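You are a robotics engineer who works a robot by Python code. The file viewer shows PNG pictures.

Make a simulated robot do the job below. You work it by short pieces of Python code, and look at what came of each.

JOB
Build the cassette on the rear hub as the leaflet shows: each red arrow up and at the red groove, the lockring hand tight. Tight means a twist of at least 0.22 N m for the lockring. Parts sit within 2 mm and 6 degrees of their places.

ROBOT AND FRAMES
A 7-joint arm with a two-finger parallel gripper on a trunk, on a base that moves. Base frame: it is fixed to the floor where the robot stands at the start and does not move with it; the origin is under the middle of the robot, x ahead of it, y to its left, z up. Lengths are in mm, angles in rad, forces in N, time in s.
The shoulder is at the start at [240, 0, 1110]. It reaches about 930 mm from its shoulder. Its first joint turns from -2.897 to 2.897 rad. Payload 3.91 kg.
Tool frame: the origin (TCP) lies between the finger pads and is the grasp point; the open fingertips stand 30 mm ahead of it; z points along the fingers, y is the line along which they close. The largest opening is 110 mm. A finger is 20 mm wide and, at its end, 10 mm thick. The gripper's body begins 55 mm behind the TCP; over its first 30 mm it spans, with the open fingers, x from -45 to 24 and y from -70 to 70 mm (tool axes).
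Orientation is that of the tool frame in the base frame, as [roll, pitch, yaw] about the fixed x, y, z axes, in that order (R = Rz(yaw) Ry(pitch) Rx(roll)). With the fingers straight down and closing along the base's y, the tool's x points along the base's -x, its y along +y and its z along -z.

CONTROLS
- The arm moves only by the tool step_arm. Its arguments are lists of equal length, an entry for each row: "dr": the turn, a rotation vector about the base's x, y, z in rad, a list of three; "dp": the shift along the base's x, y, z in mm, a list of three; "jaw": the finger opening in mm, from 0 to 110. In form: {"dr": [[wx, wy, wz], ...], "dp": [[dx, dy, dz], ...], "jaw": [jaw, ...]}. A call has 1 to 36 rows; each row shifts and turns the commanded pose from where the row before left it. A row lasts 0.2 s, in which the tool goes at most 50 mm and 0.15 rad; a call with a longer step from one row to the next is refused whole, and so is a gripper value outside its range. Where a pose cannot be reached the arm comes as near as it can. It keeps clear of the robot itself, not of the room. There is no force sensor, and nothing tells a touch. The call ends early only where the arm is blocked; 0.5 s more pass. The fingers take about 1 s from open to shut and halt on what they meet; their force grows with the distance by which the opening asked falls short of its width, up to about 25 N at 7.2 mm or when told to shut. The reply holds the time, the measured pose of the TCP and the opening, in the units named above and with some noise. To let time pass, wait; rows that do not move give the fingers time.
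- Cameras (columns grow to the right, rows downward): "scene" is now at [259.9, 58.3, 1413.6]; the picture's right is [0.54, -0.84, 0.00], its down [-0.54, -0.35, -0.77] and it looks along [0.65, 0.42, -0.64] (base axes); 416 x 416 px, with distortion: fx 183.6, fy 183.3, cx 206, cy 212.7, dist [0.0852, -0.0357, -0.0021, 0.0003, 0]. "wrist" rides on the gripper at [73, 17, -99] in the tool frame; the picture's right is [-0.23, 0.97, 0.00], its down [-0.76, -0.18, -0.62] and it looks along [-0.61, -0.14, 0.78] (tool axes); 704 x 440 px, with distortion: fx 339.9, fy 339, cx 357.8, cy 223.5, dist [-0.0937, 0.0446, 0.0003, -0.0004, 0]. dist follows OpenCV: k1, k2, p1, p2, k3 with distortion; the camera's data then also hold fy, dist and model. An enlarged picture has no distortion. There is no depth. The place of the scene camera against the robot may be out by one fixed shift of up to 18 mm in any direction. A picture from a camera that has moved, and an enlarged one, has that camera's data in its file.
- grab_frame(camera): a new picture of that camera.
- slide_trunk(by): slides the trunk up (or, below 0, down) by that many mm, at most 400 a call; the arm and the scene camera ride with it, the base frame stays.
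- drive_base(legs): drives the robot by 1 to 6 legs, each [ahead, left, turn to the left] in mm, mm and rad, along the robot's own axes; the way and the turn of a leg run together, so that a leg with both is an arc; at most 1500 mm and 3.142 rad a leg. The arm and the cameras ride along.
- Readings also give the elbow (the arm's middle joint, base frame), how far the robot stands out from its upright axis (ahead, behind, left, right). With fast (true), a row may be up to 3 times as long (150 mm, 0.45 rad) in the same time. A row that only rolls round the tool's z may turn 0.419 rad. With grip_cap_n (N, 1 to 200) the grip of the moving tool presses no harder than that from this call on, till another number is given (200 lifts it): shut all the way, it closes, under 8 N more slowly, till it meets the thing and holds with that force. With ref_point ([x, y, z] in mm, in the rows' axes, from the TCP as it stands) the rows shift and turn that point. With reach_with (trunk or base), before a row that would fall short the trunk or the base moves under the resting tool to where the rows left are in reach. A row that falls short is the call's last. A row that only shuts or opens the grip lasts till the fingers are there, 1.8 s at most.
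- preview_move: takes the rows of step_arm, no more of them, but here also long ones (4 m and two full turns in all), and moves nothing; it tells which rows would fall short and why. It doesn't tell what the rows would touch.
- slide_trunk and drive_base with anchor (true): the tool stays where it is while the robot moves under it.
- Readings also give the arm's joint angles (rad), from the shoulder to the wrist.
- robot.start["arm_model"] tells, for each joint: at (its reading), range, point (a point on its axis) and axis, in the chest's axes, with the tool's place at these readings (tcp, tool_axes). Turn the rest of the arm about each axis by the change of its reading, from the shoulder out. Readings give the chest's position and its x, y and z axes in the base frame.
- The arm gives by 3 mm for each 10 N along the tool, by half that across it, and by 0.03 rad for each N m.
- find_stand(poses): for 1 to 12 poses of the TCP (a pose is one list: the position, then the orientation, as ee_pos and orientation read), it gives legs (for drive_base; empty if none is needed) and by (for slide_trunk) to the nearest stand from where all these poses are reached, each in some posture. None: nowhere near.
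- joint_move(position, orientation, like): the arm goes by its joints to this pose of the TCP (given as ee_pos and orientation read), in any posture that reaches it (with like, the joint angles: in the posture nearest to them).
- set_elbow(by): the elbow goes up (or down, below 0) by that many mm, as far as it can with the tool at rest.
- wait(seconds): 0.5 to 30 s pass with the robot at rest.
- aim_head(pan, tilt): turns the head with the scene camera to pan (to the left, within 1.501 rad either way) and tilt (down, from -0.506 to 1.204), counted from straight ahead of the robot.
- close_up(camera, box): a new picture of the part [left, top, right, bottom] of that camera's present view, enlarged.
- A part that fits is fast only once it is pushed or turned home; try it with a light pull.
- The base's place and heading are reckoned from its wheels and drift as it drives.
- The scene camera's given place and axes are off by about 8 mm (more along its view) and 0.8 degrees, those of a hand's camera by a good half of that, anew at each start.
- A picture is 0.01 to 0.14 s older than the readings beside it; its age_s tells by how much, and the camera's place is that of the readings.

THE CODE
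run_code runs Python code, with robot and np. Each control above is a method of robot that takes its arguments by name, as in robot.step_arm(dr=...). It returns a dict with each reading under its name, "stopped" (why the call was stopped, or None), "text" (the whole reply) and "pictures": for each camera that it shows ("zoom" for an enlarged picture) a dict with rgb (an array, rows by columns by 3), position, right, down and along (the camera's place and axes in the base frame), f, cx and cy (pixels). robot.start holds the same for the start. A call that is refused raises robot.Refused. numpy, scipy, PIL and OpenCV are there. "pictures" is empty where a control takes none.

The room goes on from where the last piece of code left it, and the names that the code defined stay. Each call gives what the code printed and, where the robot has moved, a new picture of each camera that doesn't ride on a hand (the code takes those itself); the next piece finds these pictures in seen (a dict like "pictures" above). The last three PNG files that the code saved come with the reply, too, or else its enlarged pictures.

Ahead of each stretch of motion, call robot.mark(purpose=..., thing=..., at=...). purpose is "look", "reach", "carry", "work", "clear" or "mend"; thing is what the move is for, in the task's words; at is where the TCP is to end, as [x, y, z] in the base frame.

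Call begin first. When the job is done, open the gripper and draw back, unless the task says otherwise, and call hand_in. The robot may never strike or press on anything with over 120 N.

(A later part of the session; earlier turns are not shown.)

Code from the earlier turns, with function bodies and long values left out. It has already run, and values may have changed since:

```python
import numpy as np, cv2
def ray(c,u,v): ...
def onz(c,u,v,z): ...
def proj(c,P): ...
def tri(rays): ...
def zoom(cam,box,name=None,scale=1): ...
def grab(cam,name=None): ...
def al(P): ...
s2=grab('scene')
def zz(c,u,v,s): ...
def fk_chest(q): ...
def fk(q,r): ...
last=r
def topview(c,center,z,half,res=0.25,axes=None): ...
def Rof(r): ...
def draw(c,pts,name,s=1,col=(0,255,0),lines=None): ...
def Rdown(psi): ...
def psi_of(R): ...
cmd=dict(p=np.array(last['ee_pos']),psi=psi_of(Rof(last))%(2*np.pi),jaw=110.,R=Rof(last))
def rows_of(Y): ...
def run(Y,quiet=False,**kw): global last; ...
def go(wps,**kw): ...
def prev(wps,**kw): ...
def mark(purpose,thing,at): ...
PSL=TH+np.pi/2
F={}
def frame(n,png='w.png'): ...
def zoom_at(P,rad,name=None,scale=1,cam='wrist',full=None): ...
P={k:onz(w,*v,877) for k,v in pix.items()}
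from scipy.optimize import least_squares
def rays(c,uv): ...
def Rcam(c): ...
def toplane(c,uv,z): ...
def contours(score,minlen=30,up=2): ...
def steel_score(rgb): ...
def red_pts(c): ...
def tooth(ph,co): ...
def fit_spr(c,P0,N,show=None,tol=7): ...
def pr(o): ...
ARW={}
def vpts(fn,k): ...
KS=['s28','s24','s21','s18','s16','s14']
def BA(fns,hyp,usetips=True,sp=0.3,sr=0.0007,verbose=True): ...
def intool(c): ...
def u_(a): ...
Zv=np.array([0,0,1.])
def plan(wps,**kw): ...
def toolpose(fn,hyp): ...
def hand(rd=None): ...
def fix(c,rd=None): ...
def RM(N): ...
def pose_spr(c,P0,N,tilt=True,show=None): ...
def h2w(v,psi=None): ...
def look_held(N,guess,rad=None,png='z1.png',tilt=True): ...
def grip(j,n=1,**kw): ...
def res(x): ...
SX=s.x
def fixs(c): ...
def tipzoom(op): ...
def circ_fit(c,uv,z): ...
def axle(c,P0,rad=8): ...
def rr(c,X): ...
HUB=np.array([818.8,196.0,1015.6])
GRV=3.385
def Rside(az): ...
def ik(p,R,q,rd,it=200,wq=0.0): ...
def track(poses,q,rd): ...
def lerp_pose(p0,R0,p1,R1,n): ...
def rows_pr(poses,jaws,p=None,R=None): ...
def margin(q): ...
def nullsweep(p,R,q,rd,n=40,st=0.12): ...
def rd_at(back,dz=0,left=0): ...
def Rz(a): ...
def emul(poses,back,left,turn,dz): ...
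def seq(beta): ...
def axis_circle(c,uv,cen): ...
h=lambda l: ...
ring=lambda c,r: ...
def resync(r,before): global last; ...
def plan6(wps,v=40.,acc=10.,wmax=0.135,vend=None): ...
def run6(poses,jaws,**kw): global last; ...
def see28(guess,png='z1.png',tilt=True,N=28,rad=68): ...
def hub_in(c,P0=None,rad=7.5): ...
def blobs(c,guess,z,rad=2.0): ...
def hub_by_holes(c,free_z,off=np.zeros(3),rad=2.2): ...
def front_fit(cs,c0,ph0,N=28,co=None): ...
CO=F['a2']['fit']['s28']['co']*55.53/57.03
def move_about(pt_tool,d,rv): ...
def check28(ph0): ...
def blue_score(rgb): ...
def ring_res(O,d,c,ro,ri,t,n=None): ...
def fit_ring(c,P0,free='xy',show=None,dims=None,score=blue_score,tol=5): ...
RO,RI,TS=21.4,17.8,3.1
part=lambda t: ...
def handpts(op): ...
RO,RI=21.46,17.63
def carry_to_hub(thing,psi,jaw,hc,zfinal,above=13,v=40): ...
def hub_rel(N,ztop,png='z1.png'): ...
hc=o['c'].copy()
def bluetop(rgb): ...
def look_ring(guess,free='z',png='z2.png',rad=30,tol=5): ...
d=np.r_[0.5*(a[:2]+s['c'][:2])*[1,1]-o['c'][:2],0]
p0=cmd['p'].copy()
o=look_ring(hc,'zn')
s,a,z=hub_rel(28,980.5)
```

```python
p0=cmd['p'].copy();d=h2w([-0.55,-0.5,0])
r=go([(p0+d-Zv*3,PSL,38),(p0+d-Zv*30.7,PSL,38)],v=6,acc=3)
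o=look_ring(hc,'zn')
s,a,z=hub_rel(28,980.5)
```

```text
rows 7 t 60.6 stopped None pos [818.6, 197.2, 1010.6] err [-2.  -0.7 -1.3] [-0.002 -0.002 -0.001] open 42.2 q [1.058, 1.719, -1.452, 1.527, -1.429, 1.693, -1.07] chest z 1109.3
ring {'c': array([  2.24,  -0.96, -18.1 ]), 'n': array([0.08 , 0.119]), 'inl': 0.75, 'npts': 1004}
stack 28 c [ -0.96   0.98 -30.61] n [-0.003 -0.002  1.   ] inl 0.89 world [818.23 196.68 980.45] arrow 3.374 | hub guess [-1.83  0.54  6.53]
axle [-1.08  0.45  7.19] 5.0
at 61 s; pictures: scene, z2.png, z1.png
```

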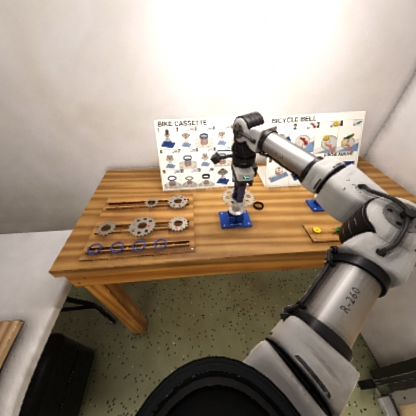

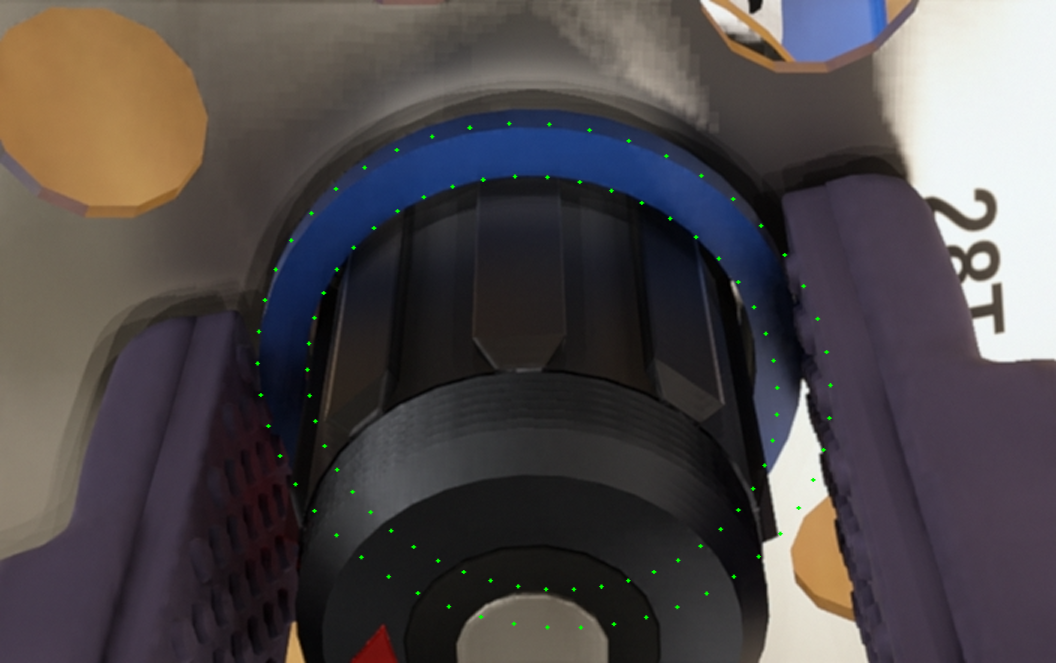

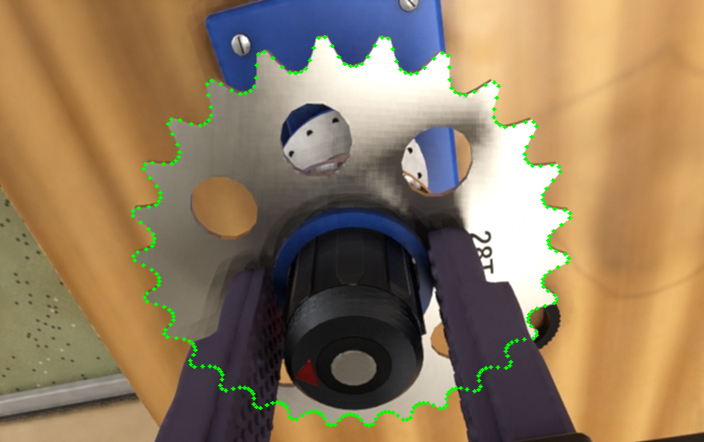

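```python
mark('clear','first spacer',hand()[0])
r=grip(60)
def ring_on_stack(s,a,png='z2.png'):
    "height of the loose spacer's top over the sprocket s, from its arc on the camera's side"
    g=np.r_[s['c'][:2],s['c'][2]+TS]
    z=zoom_at(g,30,full=intool(grab('wrist')));c=intool(z)
    uv=contours(bluetop(c['rgb']),15);O=np.array(c['position'],float)
    cen=a[:2] if a is not None else s['c'][:2]
    X=toplane(c,uv,g[2])[:,:2]-cen;r=np.linalg.norm(X,axis=1);tw=O[:2]-cen;cs_=X@tw/np.linalg.norm(tw)/r
    k=(np.abs(r-RI)<2)&(cs_>0.75)
    f=lambda zz:np.median(np.linalg.norm(toplane(c,uv[k],zz)[:,:2]-cen,axis=1))-RI
    zs_=np.linspace(g[2]-5,g[2]+8,131);zb=zs_[np.argmin([abs(f(q)) for q in zs_])] if k.sum()>20 else np.nan
    print('spacer top over sprocket: %.1f (points %d)'%(zb-s['c'][2],k.sum()))
    draw(c,np.vstack([ring(np.r_[cen,g[2]],RO),ring(np.r_[cen,g[2]],RI),ring(np.r_[cen,g[2]-TS],RO)]),png,1.5)
s,a,z=hub_rel(28,980.5,None);ring_on_stack(s,a)
```

```text
rows 1 t 61.6 stopped None pos [818.6, 197.3, 1010.6] err [-2.  -0.6 -1.3] [-0.002 -0.002 -0.001] open 59.9 q [1.058, 1.719, -1.452, 1.527, -1.429, 1.693, -1.07] chest z 1109.3
stack 28 c [ -1.06   0.96 -30.69] n [-0.003 -0.003  1.   ] inl 0.81 world [818.17 196.59 980.38] arrow 3.374 | hub guess [-1.85  0.44  6.53]
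axle [-1.18  0.41  7.11] 5.0
spacer top over sprocket: 1.6 (points 433)
at 62 s; pictures: scene, z2.png
```

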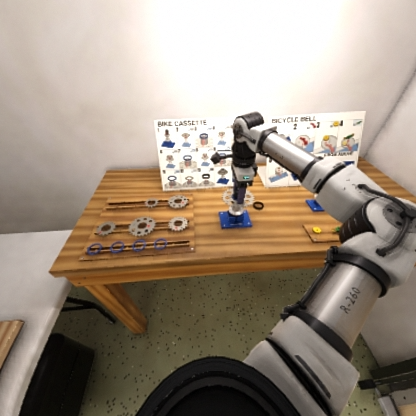

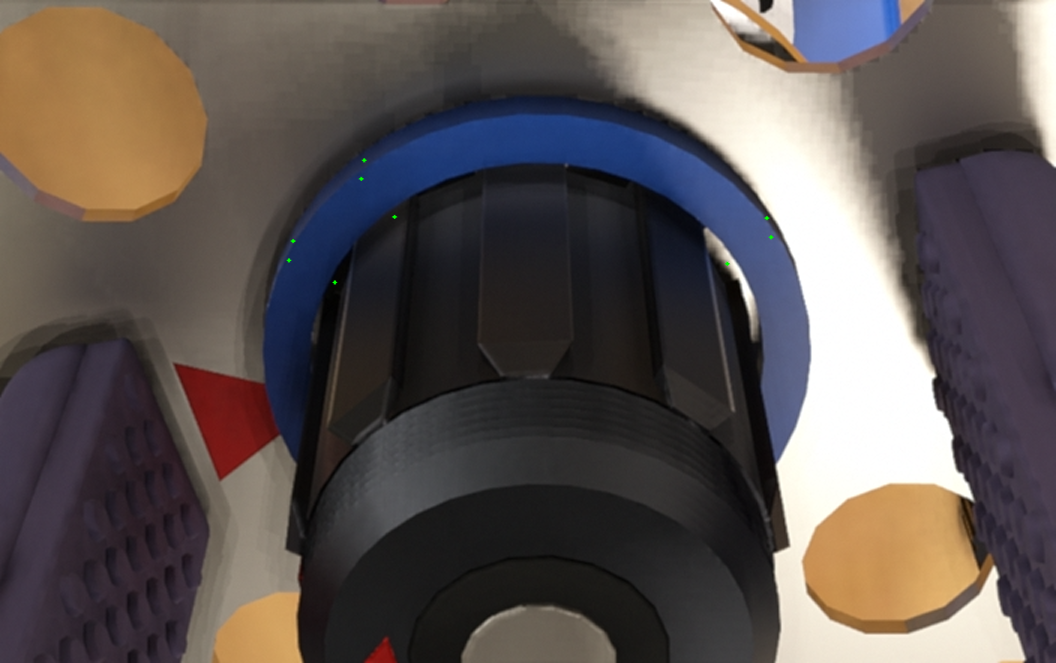

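```python
_a=np.linspace(0,2*np.pi,40)
def ring(c,r): return np.array(c)+r*np.c_[np.cos(_a),np.sin(_a),0*_a]
def leave_to(thing,target,psi,jaw,gz,above=10,v=42,jaw_row=4):
    "from the hub (fingers astride it) to just above the next part; target is the centre of its top face"
    bias=np.array([1.8,0.8,1.0])
    T=target+Zv*(30+above)+bias;p0=cmd['p'].copy();ps0=cmd['psi'];d=T-p0;D=np.linalg.norm(d[:2]);e=np.r_[d[:2]/D,0]
    mark('reach',thing,target+Zv*gz)
    side=abs(e@u_(ps0))>0.88
    if side:
        w1=p0+Zv*20+u_(ps0)*np.sign(e@u_(ps0))*38;wps=[(p0+Zv*9+(w1-p0)*[.15,.15,0],ps0,jaw),(w1,ps0,jaw)];zc=w1[2]
    else:
        zc=HUB[2]+30+14;wps=[(np.r_[p0[:2],max(zc-16,p0[2]+5)],ps0,jaw),(np.r_[(p0+e*22)[:2],zc],ps0,jaw)]
    wps+=[(np.r_[(p0+e*115)[:2],zc-4],ps0+(psi-ps0)*0.35,jaw),(T-e*25+Zv*26,psi,jaw),(T,psi,jaw)]
    Y=plan(wps,v=v,acc=10,vend=9);Y[:,4]=jaw;Y[:jaw_row,4]=cmd['jaw']
    t=robot.preview_move(**rows_of(Y))['text']
    if 'every row' not in t: print(t);return None
    return run(Y)
psi24=ARW['s24']-np.pi
r=leave_to('24T sprocket',P['s24'],psi24,110,25.2)
o=look_held(24,[0,0,-40])
```

```text
rows 13 t 64.6 stopped None pos [718.4, 541.2, 920.5] err [-1.1 -1.6 -0.7] [-0.003 -0.001  0.001] open 109.5 q [0.403, 1.665, -1.627, 1.543, -1.475, 1.52, -0.241] chest z 1109.3
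{'c': array([  0.45 ,   0.818, -40.023]), 'ph': np.float64(-0.1306), 'n': array([-0.002,  0.001,  1.   ]), 'rms': np.float64(0.0667), 'npts': np.int64(3191), 'inl': np.float64(0.9997), 'arrow': np.float64(3.1419), 'arr_raw': np.float64(3.1393)}
at 65 s; pictures: scene, z1.png
```

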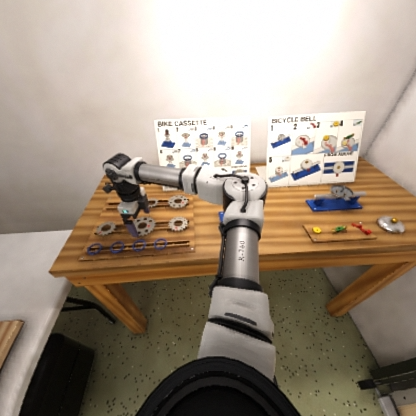

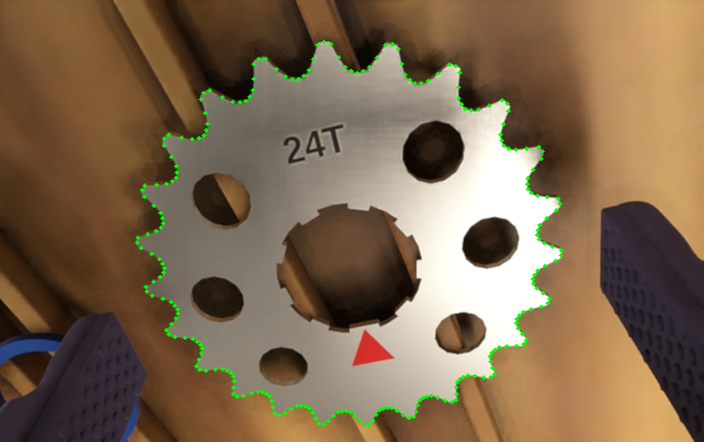

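```python
def pick_spr(N,o,gz=23.0,jaw=None):
    r=go([(cmd['p']+h2w(o['c']-[0,0,-gz]),cmd['psi'],cmd['jaw'])],v=8,acc=5)
    r=grip(jaw or round(2*(RM(N)+3.2)-14))
    return look_held(N,[0,0,-gz])
o=pick_spr(24,o)
mark('carry','24T sprocket',np.r_[HUB[:2],980.5+30.7])
r=go([(cmd['p']+Zv*20,cmd['psi'],cmd['jaw'])],v=10,acc=6)
o=look_held(24,o['c'])
```

```text
rows 3 t 65.5 stopped None pos [717.0, 541.9, 903.6] err [-1.7 -1.3 -0.6] [-0.002 -0.001  0.001] open 109.5 q [0.403, 1.644, -1.648, 1.55, -1.496, 1.496, -0.236] chest z 1109.3
rows 1 t 66.2 stopped None pos [716.9, 541.9, 903.5] err [-1.8 -1.3 -0.7] [-0.002 -0.001  0.001] open 99.8 q [0.403, 1.644, -1.649, 1.55, -1.496, 1.496, -0.236] chest z 1109.3
{'c': array([ -0.108,   0.281, -22.424]), 'ph': np.float64(0.1301), 'n': array([-0.001, -0.   ,  1.   ]), 'rms': np.float64(0.0858), 'npts': np.int64(2876), 'inl': np.float64(0.892), 'arrow': np.float64(3.1408), 'arr_raw': np.float64(3.1388)}
rows 3 t 67.1 stopped None pos [718.5, 541.3, 923.9] err [-0.2 -1.9 -0.3] [-0.     0.001 -0.   ] open 99.8 q [0.405, 1.656, -1.611, 1.545, -1.485, 1.534, -0.239] chest z 1109.8
{'c': array([ -0.127,   0.258, -22.439]), 'ph': np.float64(0.1301), 'n': array([-0.001, -0.   ,  1.   ]), 'rms': np.float64(0.0923), 'npts': np.int64(2626), 'inl': np.float64(0.8617), 'arrow': np.float64(3.1408), 'arr_raw': np.float64(3.1391)}
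at 67 s; pictures: scene, z1.png
```

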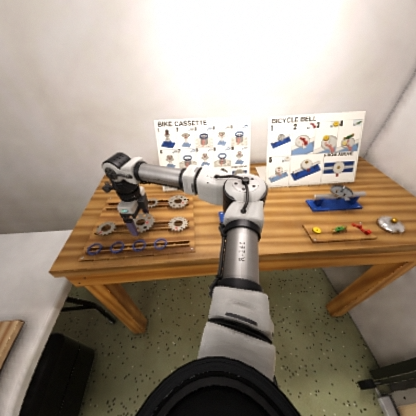

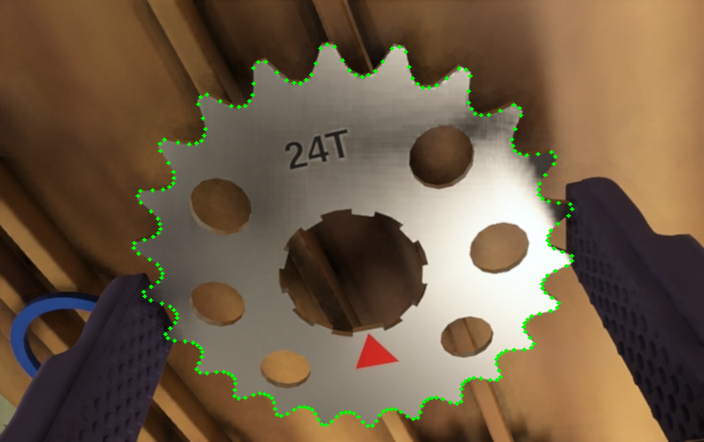

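```python
GRV=3.378
hc=o['c'].copy();harr=o['arrow']
r=carry_to_hub('24T sprocket',GRV-harr,cmd['jaw'],hc,980.5+30.7,above=9,v=34)
o=look_held(24,hc)
def axle_rel(png='z2.png'):
    p,R=hand();g=Rz(-cmd['psi'])@(HUB+Zv*0.7-p)
    full=intool(grab('wrist'));z=zoom_at(g,26,full=full);c=intool(z)
    if png: draw(c,np.vstack([ring(g,4.9),ring(g-Zv*0.9,13.6)]),png,1.5)
    return g,c
g,c=axle_rel();print(g)
```

```text
rows 18 t 71.1 stopped None pos [819.8, 194.6, 1056.4] err [-0.5 -1.6 -1.2] [-0.008  0.    -0.   ] open 99.8 q [1.052, 1.845, -1.48, 1.478, -1.309, 1.688, 0.475] chest z 1112.0
{'c': array([ -0.237,   0.308, -22.558]), 'ph': np.float64(0.1296), 'n': array([ 0.001, -0.002,  1.   ]), 'rms': np.float64(0.1784), 'npts': np.int64(2141), 'inl': np.float64(0.5647), 'arrow': np.float64(3.1403), 'arr_raw': np.float64(3.1431)}
[ -0.759   0.348 -38.717]
at 71 s; pictures: scene, z1.png, z2.png
```

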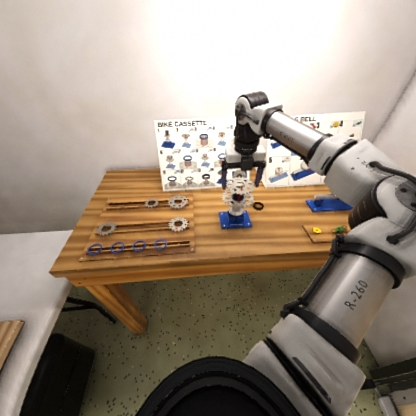

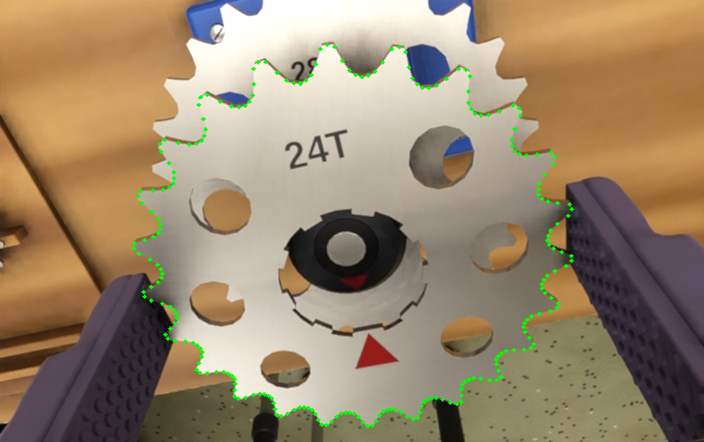

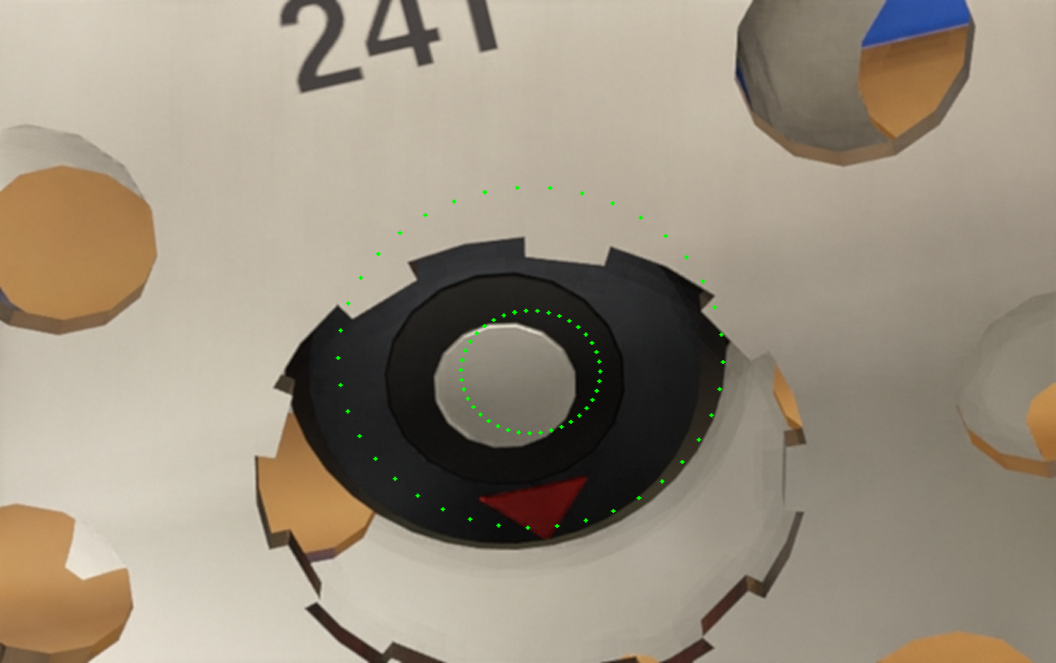

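```python
def base_rel(hc=None,N=None):
    "28T's top centre in the hand frame, from those teeth that the held part does not hide"
    p,R=hand();Rh=R@Rdown(0).T;g=Rh.T@(np.r_[HUB[:2],980.5]-p);n=Rh.T@Zv
    full=intool(grab('wrist'));c=intool(zoom_at(g,66,full=full))
    uv=contours(steel_score(c['rgb']))
    if hc is not None: uv=uv[np.linalg.norm(toplane(c,uv,hc[2])[:,:2]-hc[:2],axis=1)>(RM(N)+5 if N else 25)]
    d=rays(c,uv)@Rcam(c).T;O=np.array(c['position'],float)
    def res(x,d):
        X=O+d*(((x[:3]-O)@n)/(d@n))[:,None];Y=(X-x[:3])@Rh.T
        return np.hypot(Y[:,0],Y[:,1])-tooth(28*(np.arctan2(Y[:,1],Y[:,0])-x[3]),np.r_[RM(28),CO[1:]])
    x0=np.r_[g,3.374+np.pi/28];d=d[np.abs(res(x0,d))<6.5];best=None
    for dx,dy in[(0,0),(1.5,0),(-1.5,0),(0,1.5),(0,-1.5)]:
        s=least_squares(res,x0+[dx,dy,0,0],args=(d,),loss='cauchy',f_scale=0.6,x_scale='jac')
        if best is None or s.cost<best.cost: best=s
    s=least_squares(res,best.x,args=(d,),loss='cauchy',f_scale=0.15,x_scale='jac')
    print('28T',s.x[:3].round(2),'fk guess',g.round(2),'arrow %.3f'%(s.x[3]-np.pi/28),'inl %.2f'%np.mean(np.abs(s.fun)<0.3),len(d))
    return s.x[:3],n
def axle_at(b,n,png='z2.png'):
    g=b+n*(1018.3-980.5)
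    c=intool(zoom_at(g,26,full=intool(grab('wrist'))))
    gr=cv2.GaussianBlur(c['rgb'].astype(np.float32).mean(2),(0,0),0.7)
    uv=axle(c,g,7.3);r=np.linalg.norm(toplane(c,uv,g[2])[:,:2]-g[:2],axis=1);uv=uv[r<6.6]
    a,ra=circ_fit(c,uv,g[2]);e=np.abs(np.linalg.norm(toplane(c,uv,g[2])[:,:2]-a[:2],axis=1)-ra);a,ra=circ_fit(c,uv[e<0.4],g[2])
    print('axle',a.round(2),'r %.2f'%ra,int((e<0.4).sum()))
    if png: draw(c,np.vstack([ring(a,ra),ring(a-n*0.9,13.6)]),png,1.5)
    return a
hc=np.array([-0.15,0.27,-22.45])
b,n=base_rel(hc,24);a=axle_at(b,n);print(n,'arrow world',harr+psi_of(hand()[1]))
```

```text
28T [ -1.29   2.51 -75.83] fk guess [ -0.61   0.93 -76.51] arrow 3.375 inl 0.87 1535
axle [ -0.96   2.26 -38.03] r 4.97 501
[-0.002 -0.008  1.   ] arrow world 3.377788798474483
at 71 s; pictures: z2.png
```

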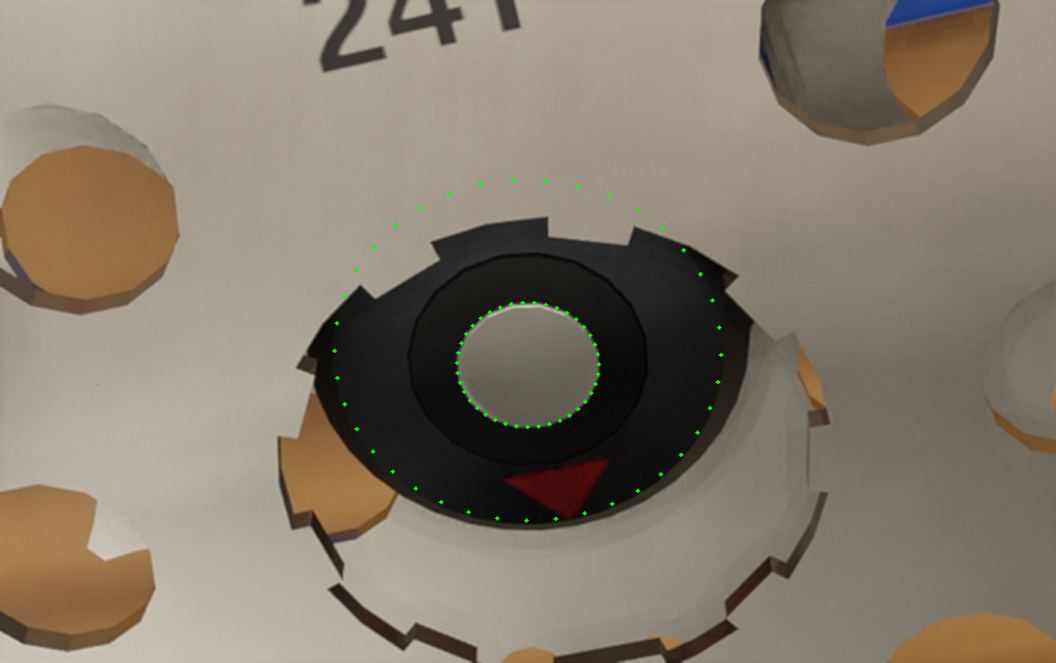

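```python
def centre_down(a,n,hc,dz,dpsi=0.,early=0.45,v=7):
    ax=a+n*(hc[2]-a[2]);d=h2w([*(ax-hc)[:2],0]);p0=cmd['p'].copy();ps=cmd['psi']+dpsi
    print('shift',(ax-hc)[:2].round(2))
    Y=plan([(p0+d-Zv*min(dz*early,8),ps,cmd['jaw']),(p0+d-Zv*dz,ps,cmd['jaw'])],v=v,acc=min(4,v/2+.5));Y[:,4]=cmd['jaw']
    return run(Y)
r=centre_down(a,n,hc,17.5)
b,n=base_rel(hc,24);a=axle_at(b,n);print(n,'arrow world',harr+psi_of(hand()[1]))
```

```text
shift [-0.84  1.87]
rows 4 t 72.2 stopped None pos [818.6, 196.3, 1039.0] err [-0.4 -1.5 -1.1] [-0.008  0.    -0.   ] open 99.8 q [1.059, 1.826, -1.499, 1.506, -1.326, 1.662, 0.489] chest z 1111.9
28T [  0.02   0.56 -58.19] fk guess [  0.85  -0.52 -59.19] arrow 3.375 inl 0.88 1600
axle [  0.34   0.34 -20.39] r 4.96 513
[-0.002 -0.008  1.   ] arrow world 3.377788798474483
at 72 s; pictures: scene, z2.png
```

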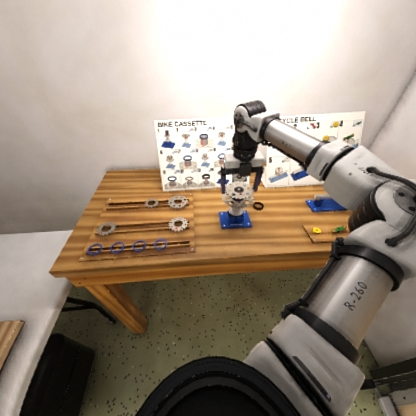

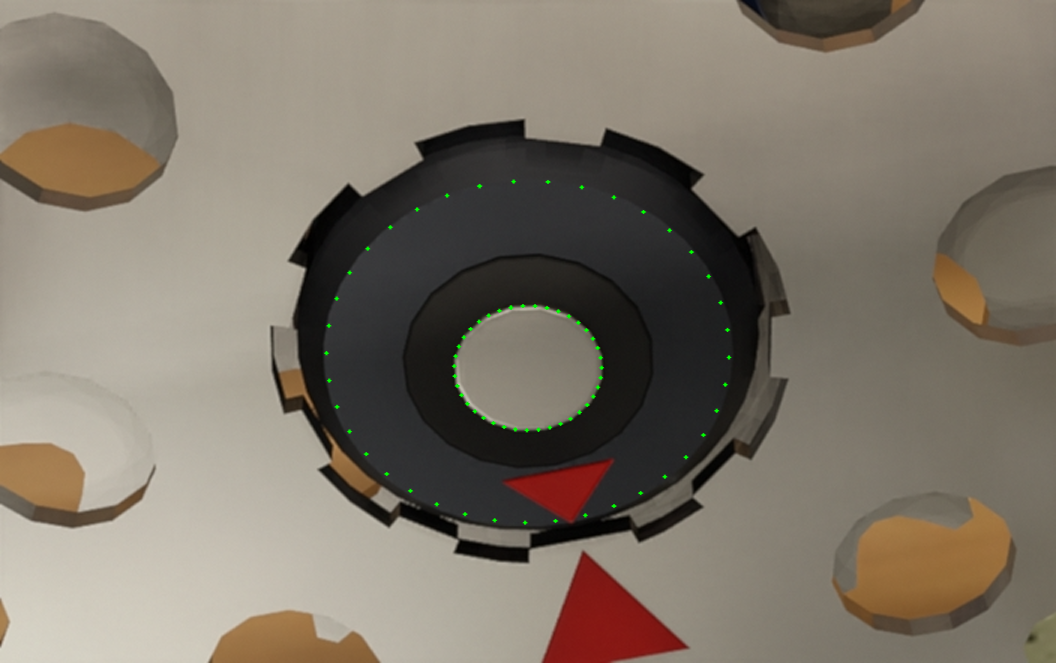

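```python
r=centre_down(a,n,hc,-b[2]-31.0,early=0.12,v=6)
o=look_held(24,hc,rad=66)
b,n=base_rel(hc,24)
```

```text
shift [0.49 0.09]
rows 6 t 73.7 stopped None pos [818.2, 195.2, 1009.8] err [-1.3 -2.8 -3.1] [-0.008  0.    -0.   ] open 99.8 q [1.063, 1.792, -1.531, 1.529, -1.356, 1.625, 0.497] chest z 1112.0
{'c': array([  9.777,  -1.71 , -13.311]), 'ph': np.float64(0.0127), 'n': array([ 0.001, -0.003,  1.   ]), 'rms': np.float64(0.2455), 'npts': np.int64(622), 'inl': np.float64(0.1577)}
28T [ -0.55   0.39 -31.26] fk guess [  0.44  -0.58 -31.77] arrow 3.375 inl 0.91 1755
at 74 s; pictures: scene, z1.png
```

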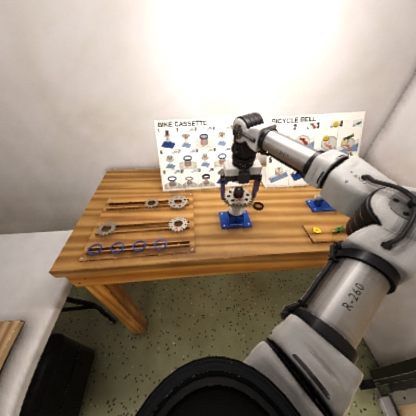

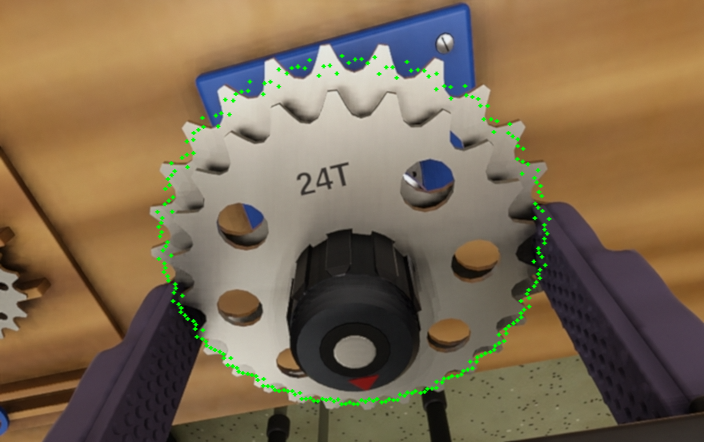

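```python
from scipy.ndimage import map_coordinates
from scipy.optimize import minimize
PROF={k:F['a1']['fit'][k]['co'][1:]*RM(int(k[1:]))/F['a1']['fit'][k]['rm'] for k in KS}
def outline(N,arrow,m=14):
    a=np.linspace(0,2*np.pi,N*m,endpoint=False);co=np.r_[RM(N),PROF['s%d'%N]]
    f=lambda a:tooth(N*a,co)[:,None]*np.c_[np.cos(a+arrow+np.pi/N),np.sin(a+arrow+np.pi/N)]
    X=f(a);T=f(a+1e-4)-X;T/=np.linalg.norm(T,axis=1)[:,None]
    return X,np.c_[T[:,1],-T[:,0]]
def edge_fit(c,N,c0,arrow,n0=Zv,zr=(-5,5),png=None,tilt=True):
    g0=np.log(c['rgb'].astype(np.float32)[...,2]+20)
    def score(x,g,w):
        X,Nn=outline(N,x[3]);lift=lambda Q:x[:3]+np.c_[Q,-(Q@x[4:6])]
        ui=proj(c,lift(X-w*Nn));uo=proj(c,lift(X+w*Nn))
        d=map_coordinates(g,ui.T[::-1],order=1,mode='nearest')-map_coordinates(g,uo.T[::-1],order=1,mode='nearest')
        return np.tanh(d/0.25).mean()
    g=cv2.GaussianBlur(g0,(0,0),1.3)
    cand=[np.r_[c0+[dx,dy,dz],arrow+da,n0[:2]] for dz in np.arange(zr[0],zr[1]+.1,1.25) for dx in(-1,0,1) for dy in(-1,0,1) for da in(-0.03,0,0.03)]
    x=max(cand,key=lambda x:score(x,g,0.7))
    sc=np.array([1,1,1,0.02,0.02,0.02]);k=6 if tilt else 4
    for sg,w in((1.2,0.55),(0.7,0.3)):
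        g=cv2.GaussianBlur(g0,(0,0),sg)
        fn=lambda y:-score(x+np.r_[y,np.zeros(6-k)]*sc,g,w)
        s=minimize(fn,np.zeros(k),method='Nelder-Mead',options=dict(initial_simplex=np.vstack([np.zeros(k),0.5*np.eye(k)]),xatol=0.02,fatol=1e-4,maxfev=500));x=x+np.r_[s.x,np.zeros(6-k)]*sc
    if png:
        X,_=outline(N,x[3],5);draw(c,x[:3]+np.c_[X,-(X@x[4:6])],png,1.7)
    return x,-s.fun
def top_rel(N,b,n,dz,png='z1.png',zr=(-2.5,6.3)):
    g=b+n*dz;c=intool(zoom_at(g,RM(N)+12,full=intool(grab('wrist'))));ps=psi_of(hand()[1])
    x,sc=edge_fit(c,N,g,GRV-ps,n,zr,png)
    d=x[:3]-b;print('%dT: over 28T %.2f, aside'%(N,d@n),(d-n*(d@n))[:2].round(2),'arrow %.3f'%(x[3]+ps),'tilt',(x[4:6]-n[:2]).round(3),'score %.2f'%sc,'in hand',x[:3].round(2));return x
x=top_rel(24,b,n,4.9,None)
mark('clear','24T sprocket',hand()[0])
r=grip(110)
b,n=base_rel(b+n*5,24);x=top_rel(24,b,n,4.9)
```

```text
24T: over 28T 8.55, aside [ 0.27 -0.04] arrow 3.378 tilt [0.005 0.005] score 0.72 in hand [ -0.3    0.28 -22.7 ]
rows 1 t 74.5 stopped None pos [818.3, 194.9, 1009.8] err [-1.2 -3.1 -3.1] [ 0.002  0.004 -0.   ] open 110.0 q [1.066, 1.789, -1.527, 1.527, -1.353, 1.623, 0.494] chest z 1112.0
28T [ -0.61   0.46 -31.3 ] fk guess [  0.29  -0.38 -32.26] arrow 3.374 inl 0.79 2223
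24T: over 28T 4.99, aside [ 0.28 -0.4 ] arrow 3.377 tilt [ 0.005 -0.005] score 0.61 in hand [ -0.34   0.07 -26.31]
at 75 s; pictures: scene, z1.png
```

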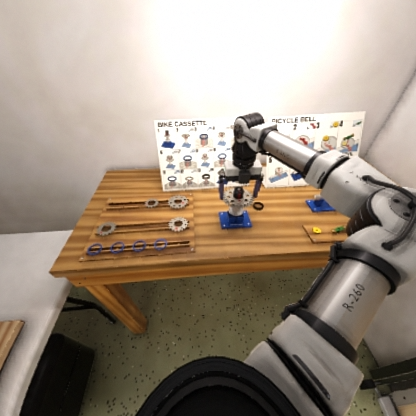

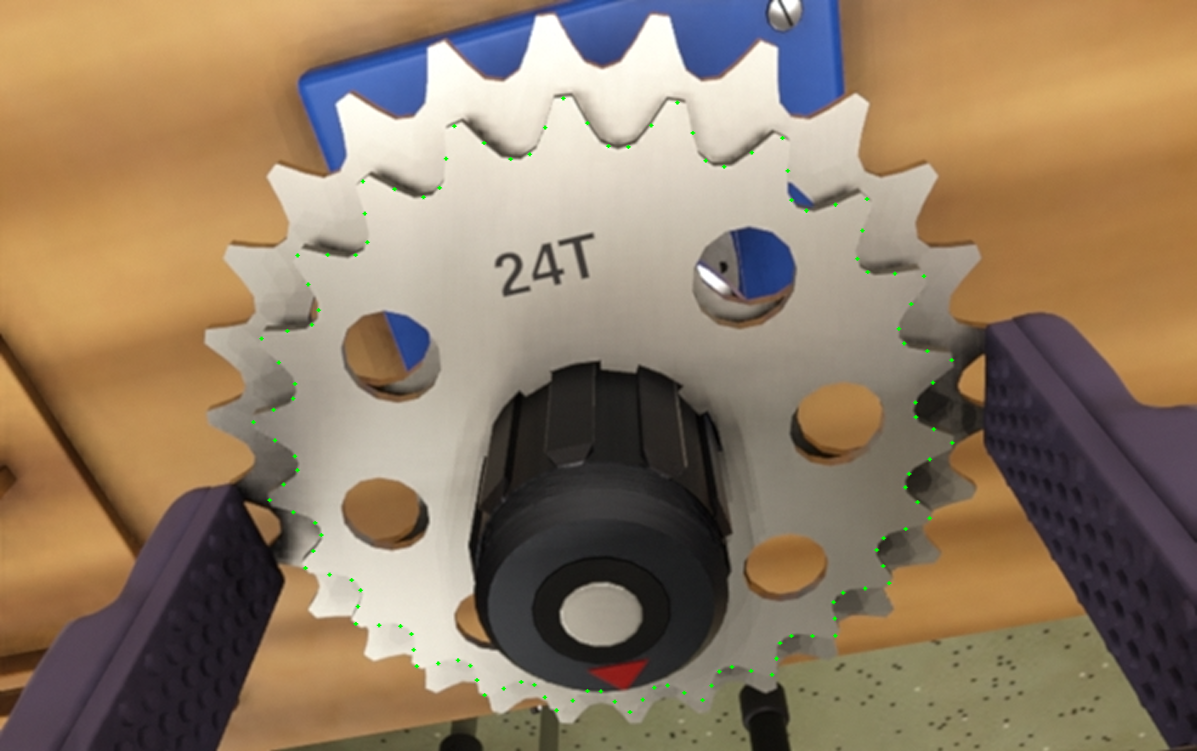

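```python
r=leave_to('second spacer',P['r4']-Zv*0.7,PSL-0.2,58,23.5,above=10,jaw_row=5)
o=look_ring([0,0,-40],'z')
```

```text
rows 17 t 78.4 stopped None pos [648.8, 446.5, 922.4] err [-0.4 -0.6  0.6] [-0.003 -0.001 -0.006] open 57.9 q [0.703, 1.662, -1.592, 1.979, -1.496, 1.518, -0.077] chest z 1112.0
ring {'c': array([ -0.53,   0.75, -39.44]), 'n': array([0., 0.]), 'inl': 0.98, 'npts': 1860}
at 78 s; pictures: scene, z2.png
```

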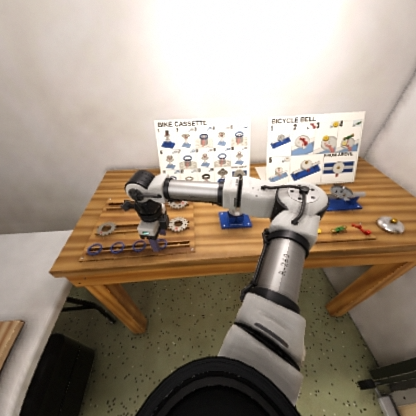

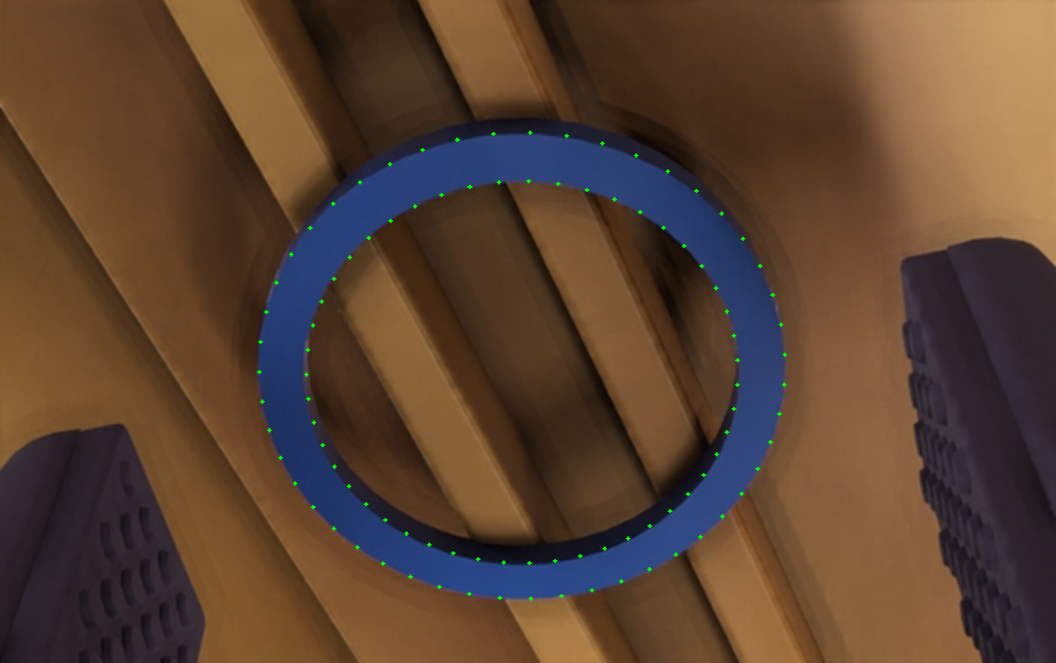

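```python
def pick_ring(o,gz=24.3):
    r=go([(cmd['p']+h2w(o['c']-[0,0,-gz]),cmd['psi'],cmd['jaw'])],v=8,acc=5)
    r=grip(38)
    return look_ring([0,0,-gz],'z',png='z3.png')
o=pick_ring(o);hc=o['c'].copy()
if 41<last['opening']<44 and o['inl']>0.6:
    r=carry_to_hub('second spacer',cmd['psi'],38,hc,985.5+30.7,above=9)
    o=look_ring(hc,'',png='z1.png',tol=2.5)
    b,n=base_rel(hc);a=axle_at(b,n)
```

```text
rows 3 t 79.3 stopped None pos [647.0, 445.4, 905.7] err [-1.4 -1.1 -1. ] [-0.001 -0.001 -0.006] open 57.9 q [0.705, 1.632, -1.614, 1.986, -1.532, 1.508, -0.073] chest z 1112.2
rows 1 t 80.2 stopped None pos [647.0, 445.3, 905.6] err [-1.4 -1.2 -1.1] [-0.003 -0.001  0.002] open 41.8 q [0.705, 1.632, -1.614, 1.986, -1.532, 1.508, -0.082] chest z 1112.2
ring {'c': array([  0.45,   0.15, -23.75]), 'n': array([0., 0.]), 'inl': 0.76, 'npts': 1917}
rows 14 t 83.5 stopped None pos [819.3, 195.6, 1056.1] err [-1.4 -0.6 -1.5] [-0.003 -0.001  0.002] open 41.8 q [1.047, 1.791, -1.426, 1.48, -1.365, 1.733, -0.895] chest z 1112.0
ring {'c': array([  0.54,   0.11, -23.75]), 'n': array([0., 0.]), 'inl': 0.74, 'npts': 1881}
28T [  0.74   1.24 -75.9 ] fk guess [  0.52   1.26 -74.9 ] arrow 3.375 inl 0.76 2799
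axle [  0.87   0.77 -38.1 ] r 4.85 494
at 83 s; pictures: scene, z3.png, z1.png, z2.png
```

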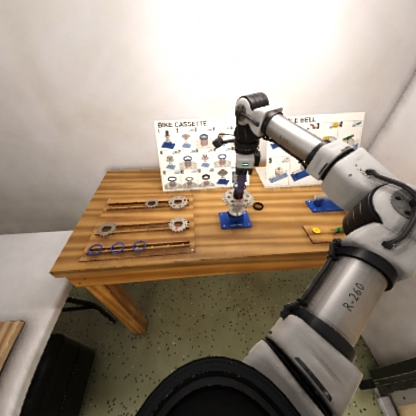

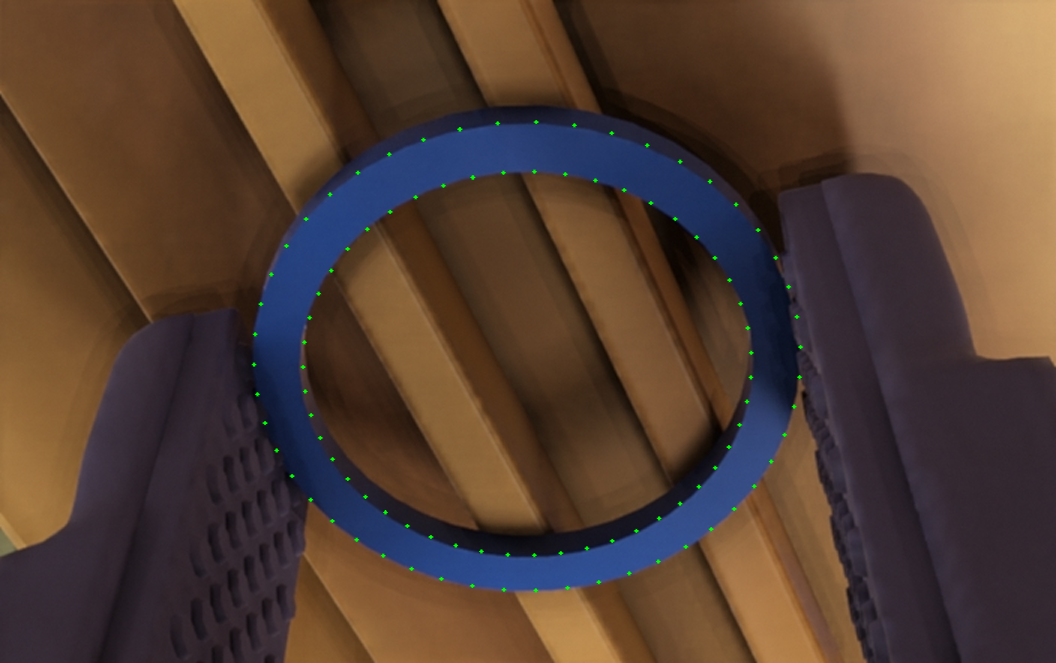

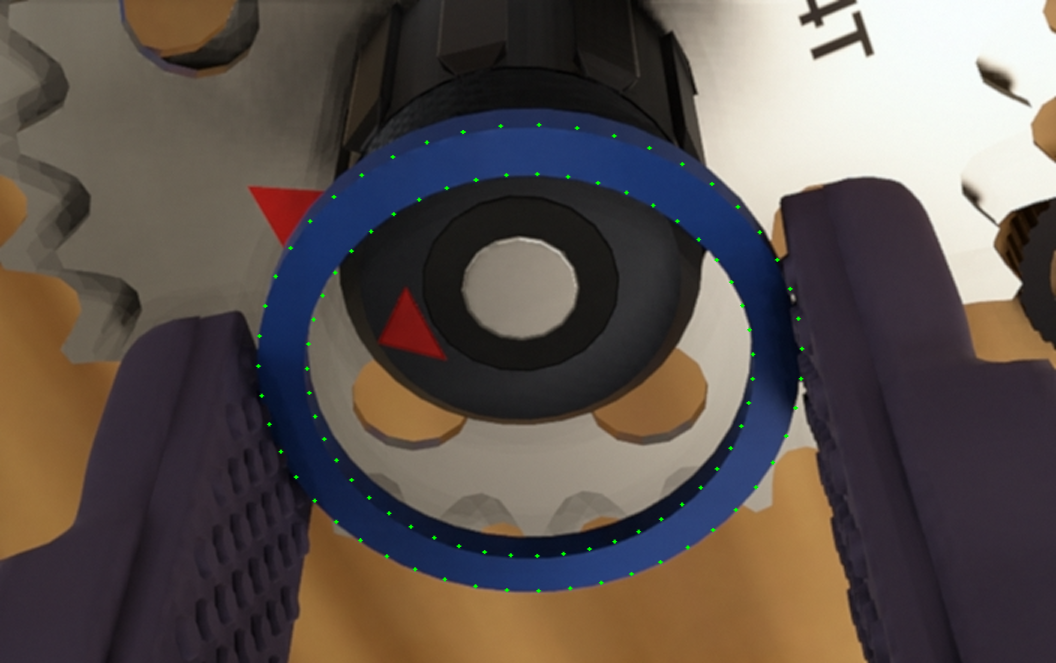

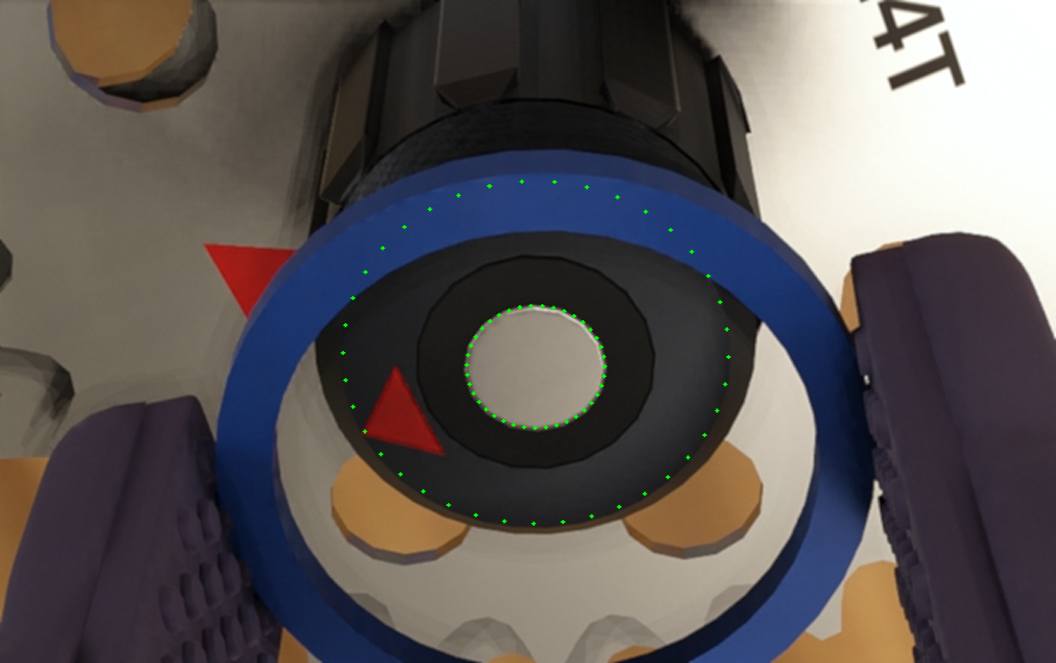

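```python
hc=o['c'].copy()
r=centre_down(a,n,hc,-b[2]-5.0-30.8,early=0.2,v=7)
o=look_ring(hc,'',png='z1.png',tol=2.5)
b,n=base_rel(hc)
```

```text
shift [0.29 0.66]
rows 7 t 85.1 stopped None pos [818.4, 195.8, 1016.9] err [-1.6 -0.6 -0.6] [-0.003 -0.001  0.002] open 41.8 q [1.061, 1.74, -1.47, 1.525, -1.407, 1.681, -0.878] chest z 1112.0
ring {'c': array([  0.4 ,   0.37, -23.75]), 'n': array([0., 0.]), 'inl': 0.69, 'npts': 1163}
28T [  0.24   0.22 -36.46] fk guess [  0.57  -0.11 -34.81] arrow 3.374 inl 0.66 3452
at 85 s; pictures: scene, z1.png
```

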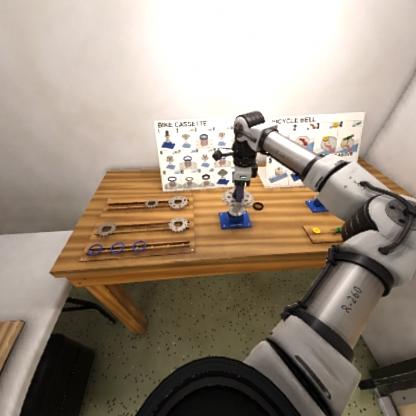

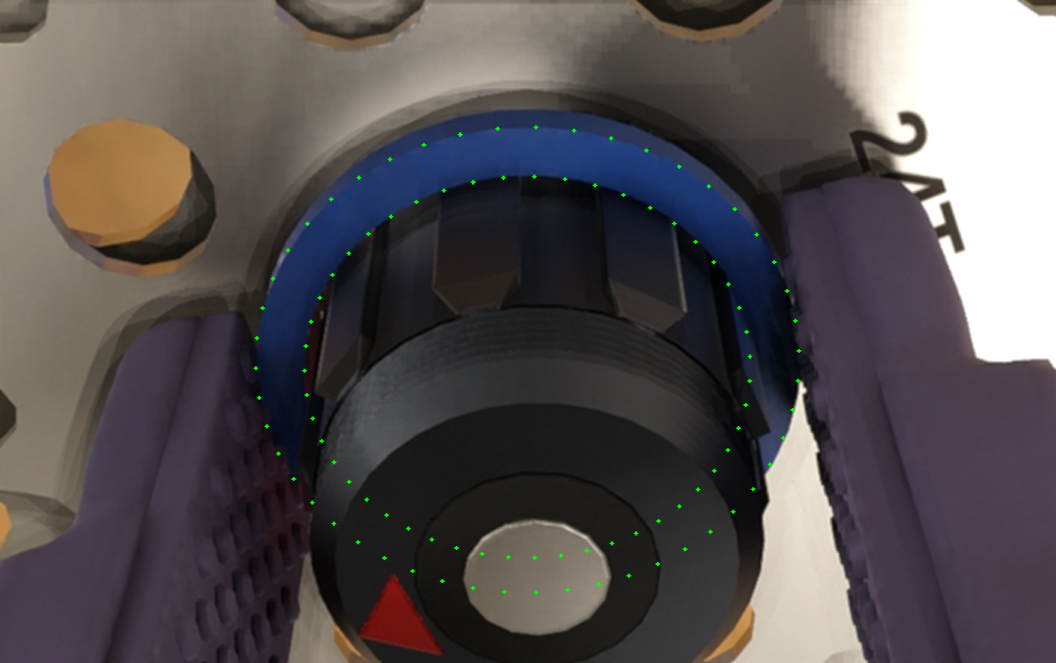

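```python
mark('clear','second spacer',hand()[0])
r=grip(60)
def spacer_rel(b,n,dz,png='z2.png'):
    g=b+n*dz;c=intool(zoom_at(g,30,full=intool(grab('wrist'))))
    uv=contours(bluetop(c['rgb']),15);O=np.array(c['position'],float)
    X=toplane(c,uv,g[2])-g;r=np.linalg.norm(X,axis=1);tw=(O-g)[:2];cs_=X[:,:2]@tw/np.linalg.norm(tw)/r
    k=((np.abs(r-RO)<1.8)&(cs_<0.2)&(cs_>-0.45))|((np.abs(r-RI)<2)&(cs_>0.55))
    d=rays(c,uv[k])@Rcam(c).T
    s=least_squares(lambda x:np.r_[ring_res(O,d,np.r_[x,g[2]],RO,RI,0)],g[:2],loss='cauchy',f_scale=0.15)
    print('spacer, if seated, is aside by',(s.x-g[:2]).round(2),'inl %.2f'%np.mean(np.abs(s.fun)<0.25),k.sum())
    q=np.r_[s.x,g[2]];draw(c,np.vstack([ring(q,RO),ring(q,RI),ring(q-n*TS,RO)]),png,1.5)
b,n=base_rel(hc);spacer_rel(b,n,8.15)
SXo=SX.copy()
c=fixs(s2)
print([al(onz(c,*p,860)) for p in[(166,207),(256,199)]])
wl=fix(F['a2']['full'],F['a2']['read']);print(al(onz(wl,489,213,860)),al(onz(wl,489,290,860)))
print(al(tri([ray(c,152,130),ray(fixs(grab('scene')),154.5,120)])[0]))
```

```text
rows 1 t 85.9 stopped None pos [818.3, 195.7, 1016.7] err [-1.7 -0.7 -0.8] [-0.003 -0.001  0.002] open 59.9 q [1.061, 1.74, -1.47, 1.525, -1.407, 1.681, -0.878] chest z 1112.0
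28T [  0.29   0.19 -36.29] fk guess [  0.56  -0.21 -34.81] arrow 3.374 inl 0.68 3328
spacer, if seated, is aside by [-0.3  -0.18] inl 0.89 1000
[array([1060.168,  276.341,  860.   ]), array([1074.221, -128.563,  860.   ])]
[1059.897  295.859  860.   ] [1061.562  181.897  860.   ]
[1178.722  288.158 1139.98 ]
at 86 s; pictures: scene, z2.png
```

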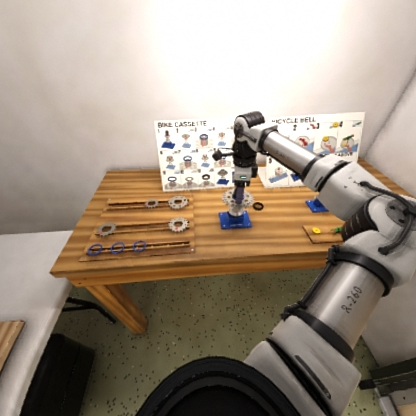

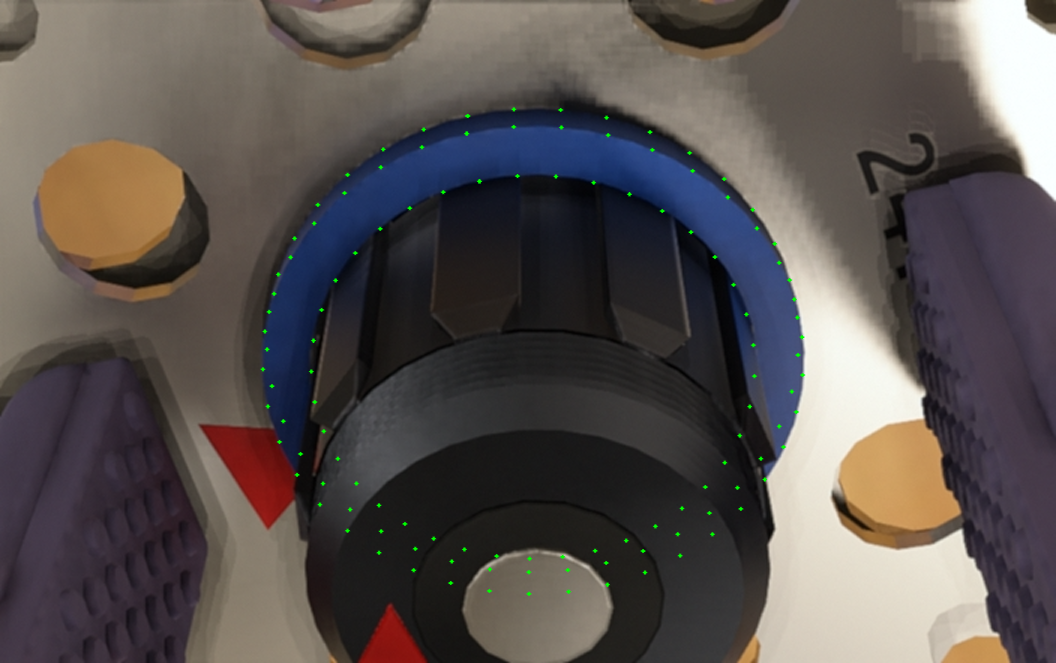

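```python
r=leave_to('21T sprocket',P['s21'],ARW['s21']-np.pi,103,23.5)
o=look_held(21,[0,0,-40],png='z2.png')
if o['inl']>0.8 and np.linalg.norm(o['c'][:2])<4:
    o=pick_spr(21,o,gz=23.5)
```

```text
rows 11 t 88.5 stopped None pos [878.2, 446.5, 921.7] err [-0.2 -1.   0.5] [-0.003 -0.004  0.002] open 102.8 q [0.412, 1.632, -1.637, 1.04, -1.491, 1.546, -0.478] chest z 1112.0
{'c': array([  0.668,   1.213, -41.294]), 'ph': np.float64(-0.0026), 'n': array([-0.003, -0.005,  1.   ]), 'rms': np.float64(0.0789), 'npts': np.int64(3078), 'inl': np.float64(0.984), 'arrow': np.float64(3.139), 'arr_raw': np.float64(3.0632)}
rows 3 t 89.5 stopped None pos [874.7, 448.0, 903.8] err [-2.6 -0.4  0.4] [-0.006 -0.006  0.002] open 102.8 q [0.412, 1.609, -1.651, 1.049, -1.504, 1.52, -0.469] chest z 1112.0
rows 1 t 90.4 stopped None pos [874.6, 448.1, 903.8] err [-2.7 -0.3  0.4] [ 0.001 -0.005 -0.004] open 87.6 q [0.415, 1.607, -1.649, 1.051, -1.503, 1.517, -0.466] chest z 1112.0
{'c': array([ -1.097,   0.284, -22.783]), 'ph': np.float64(0.0007), 'n': array([ 0.002, -0.004,  1.   ]), 'rms': np.float64(0.0881), 'npts': np.int64(2210), 'inl': np.float64(0.7473), 'arrow': np.float64(3.1423), 'arr_raw': np.float64(3.067)}
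at 90 s; pictures: scene, z2.png, z1.png
```

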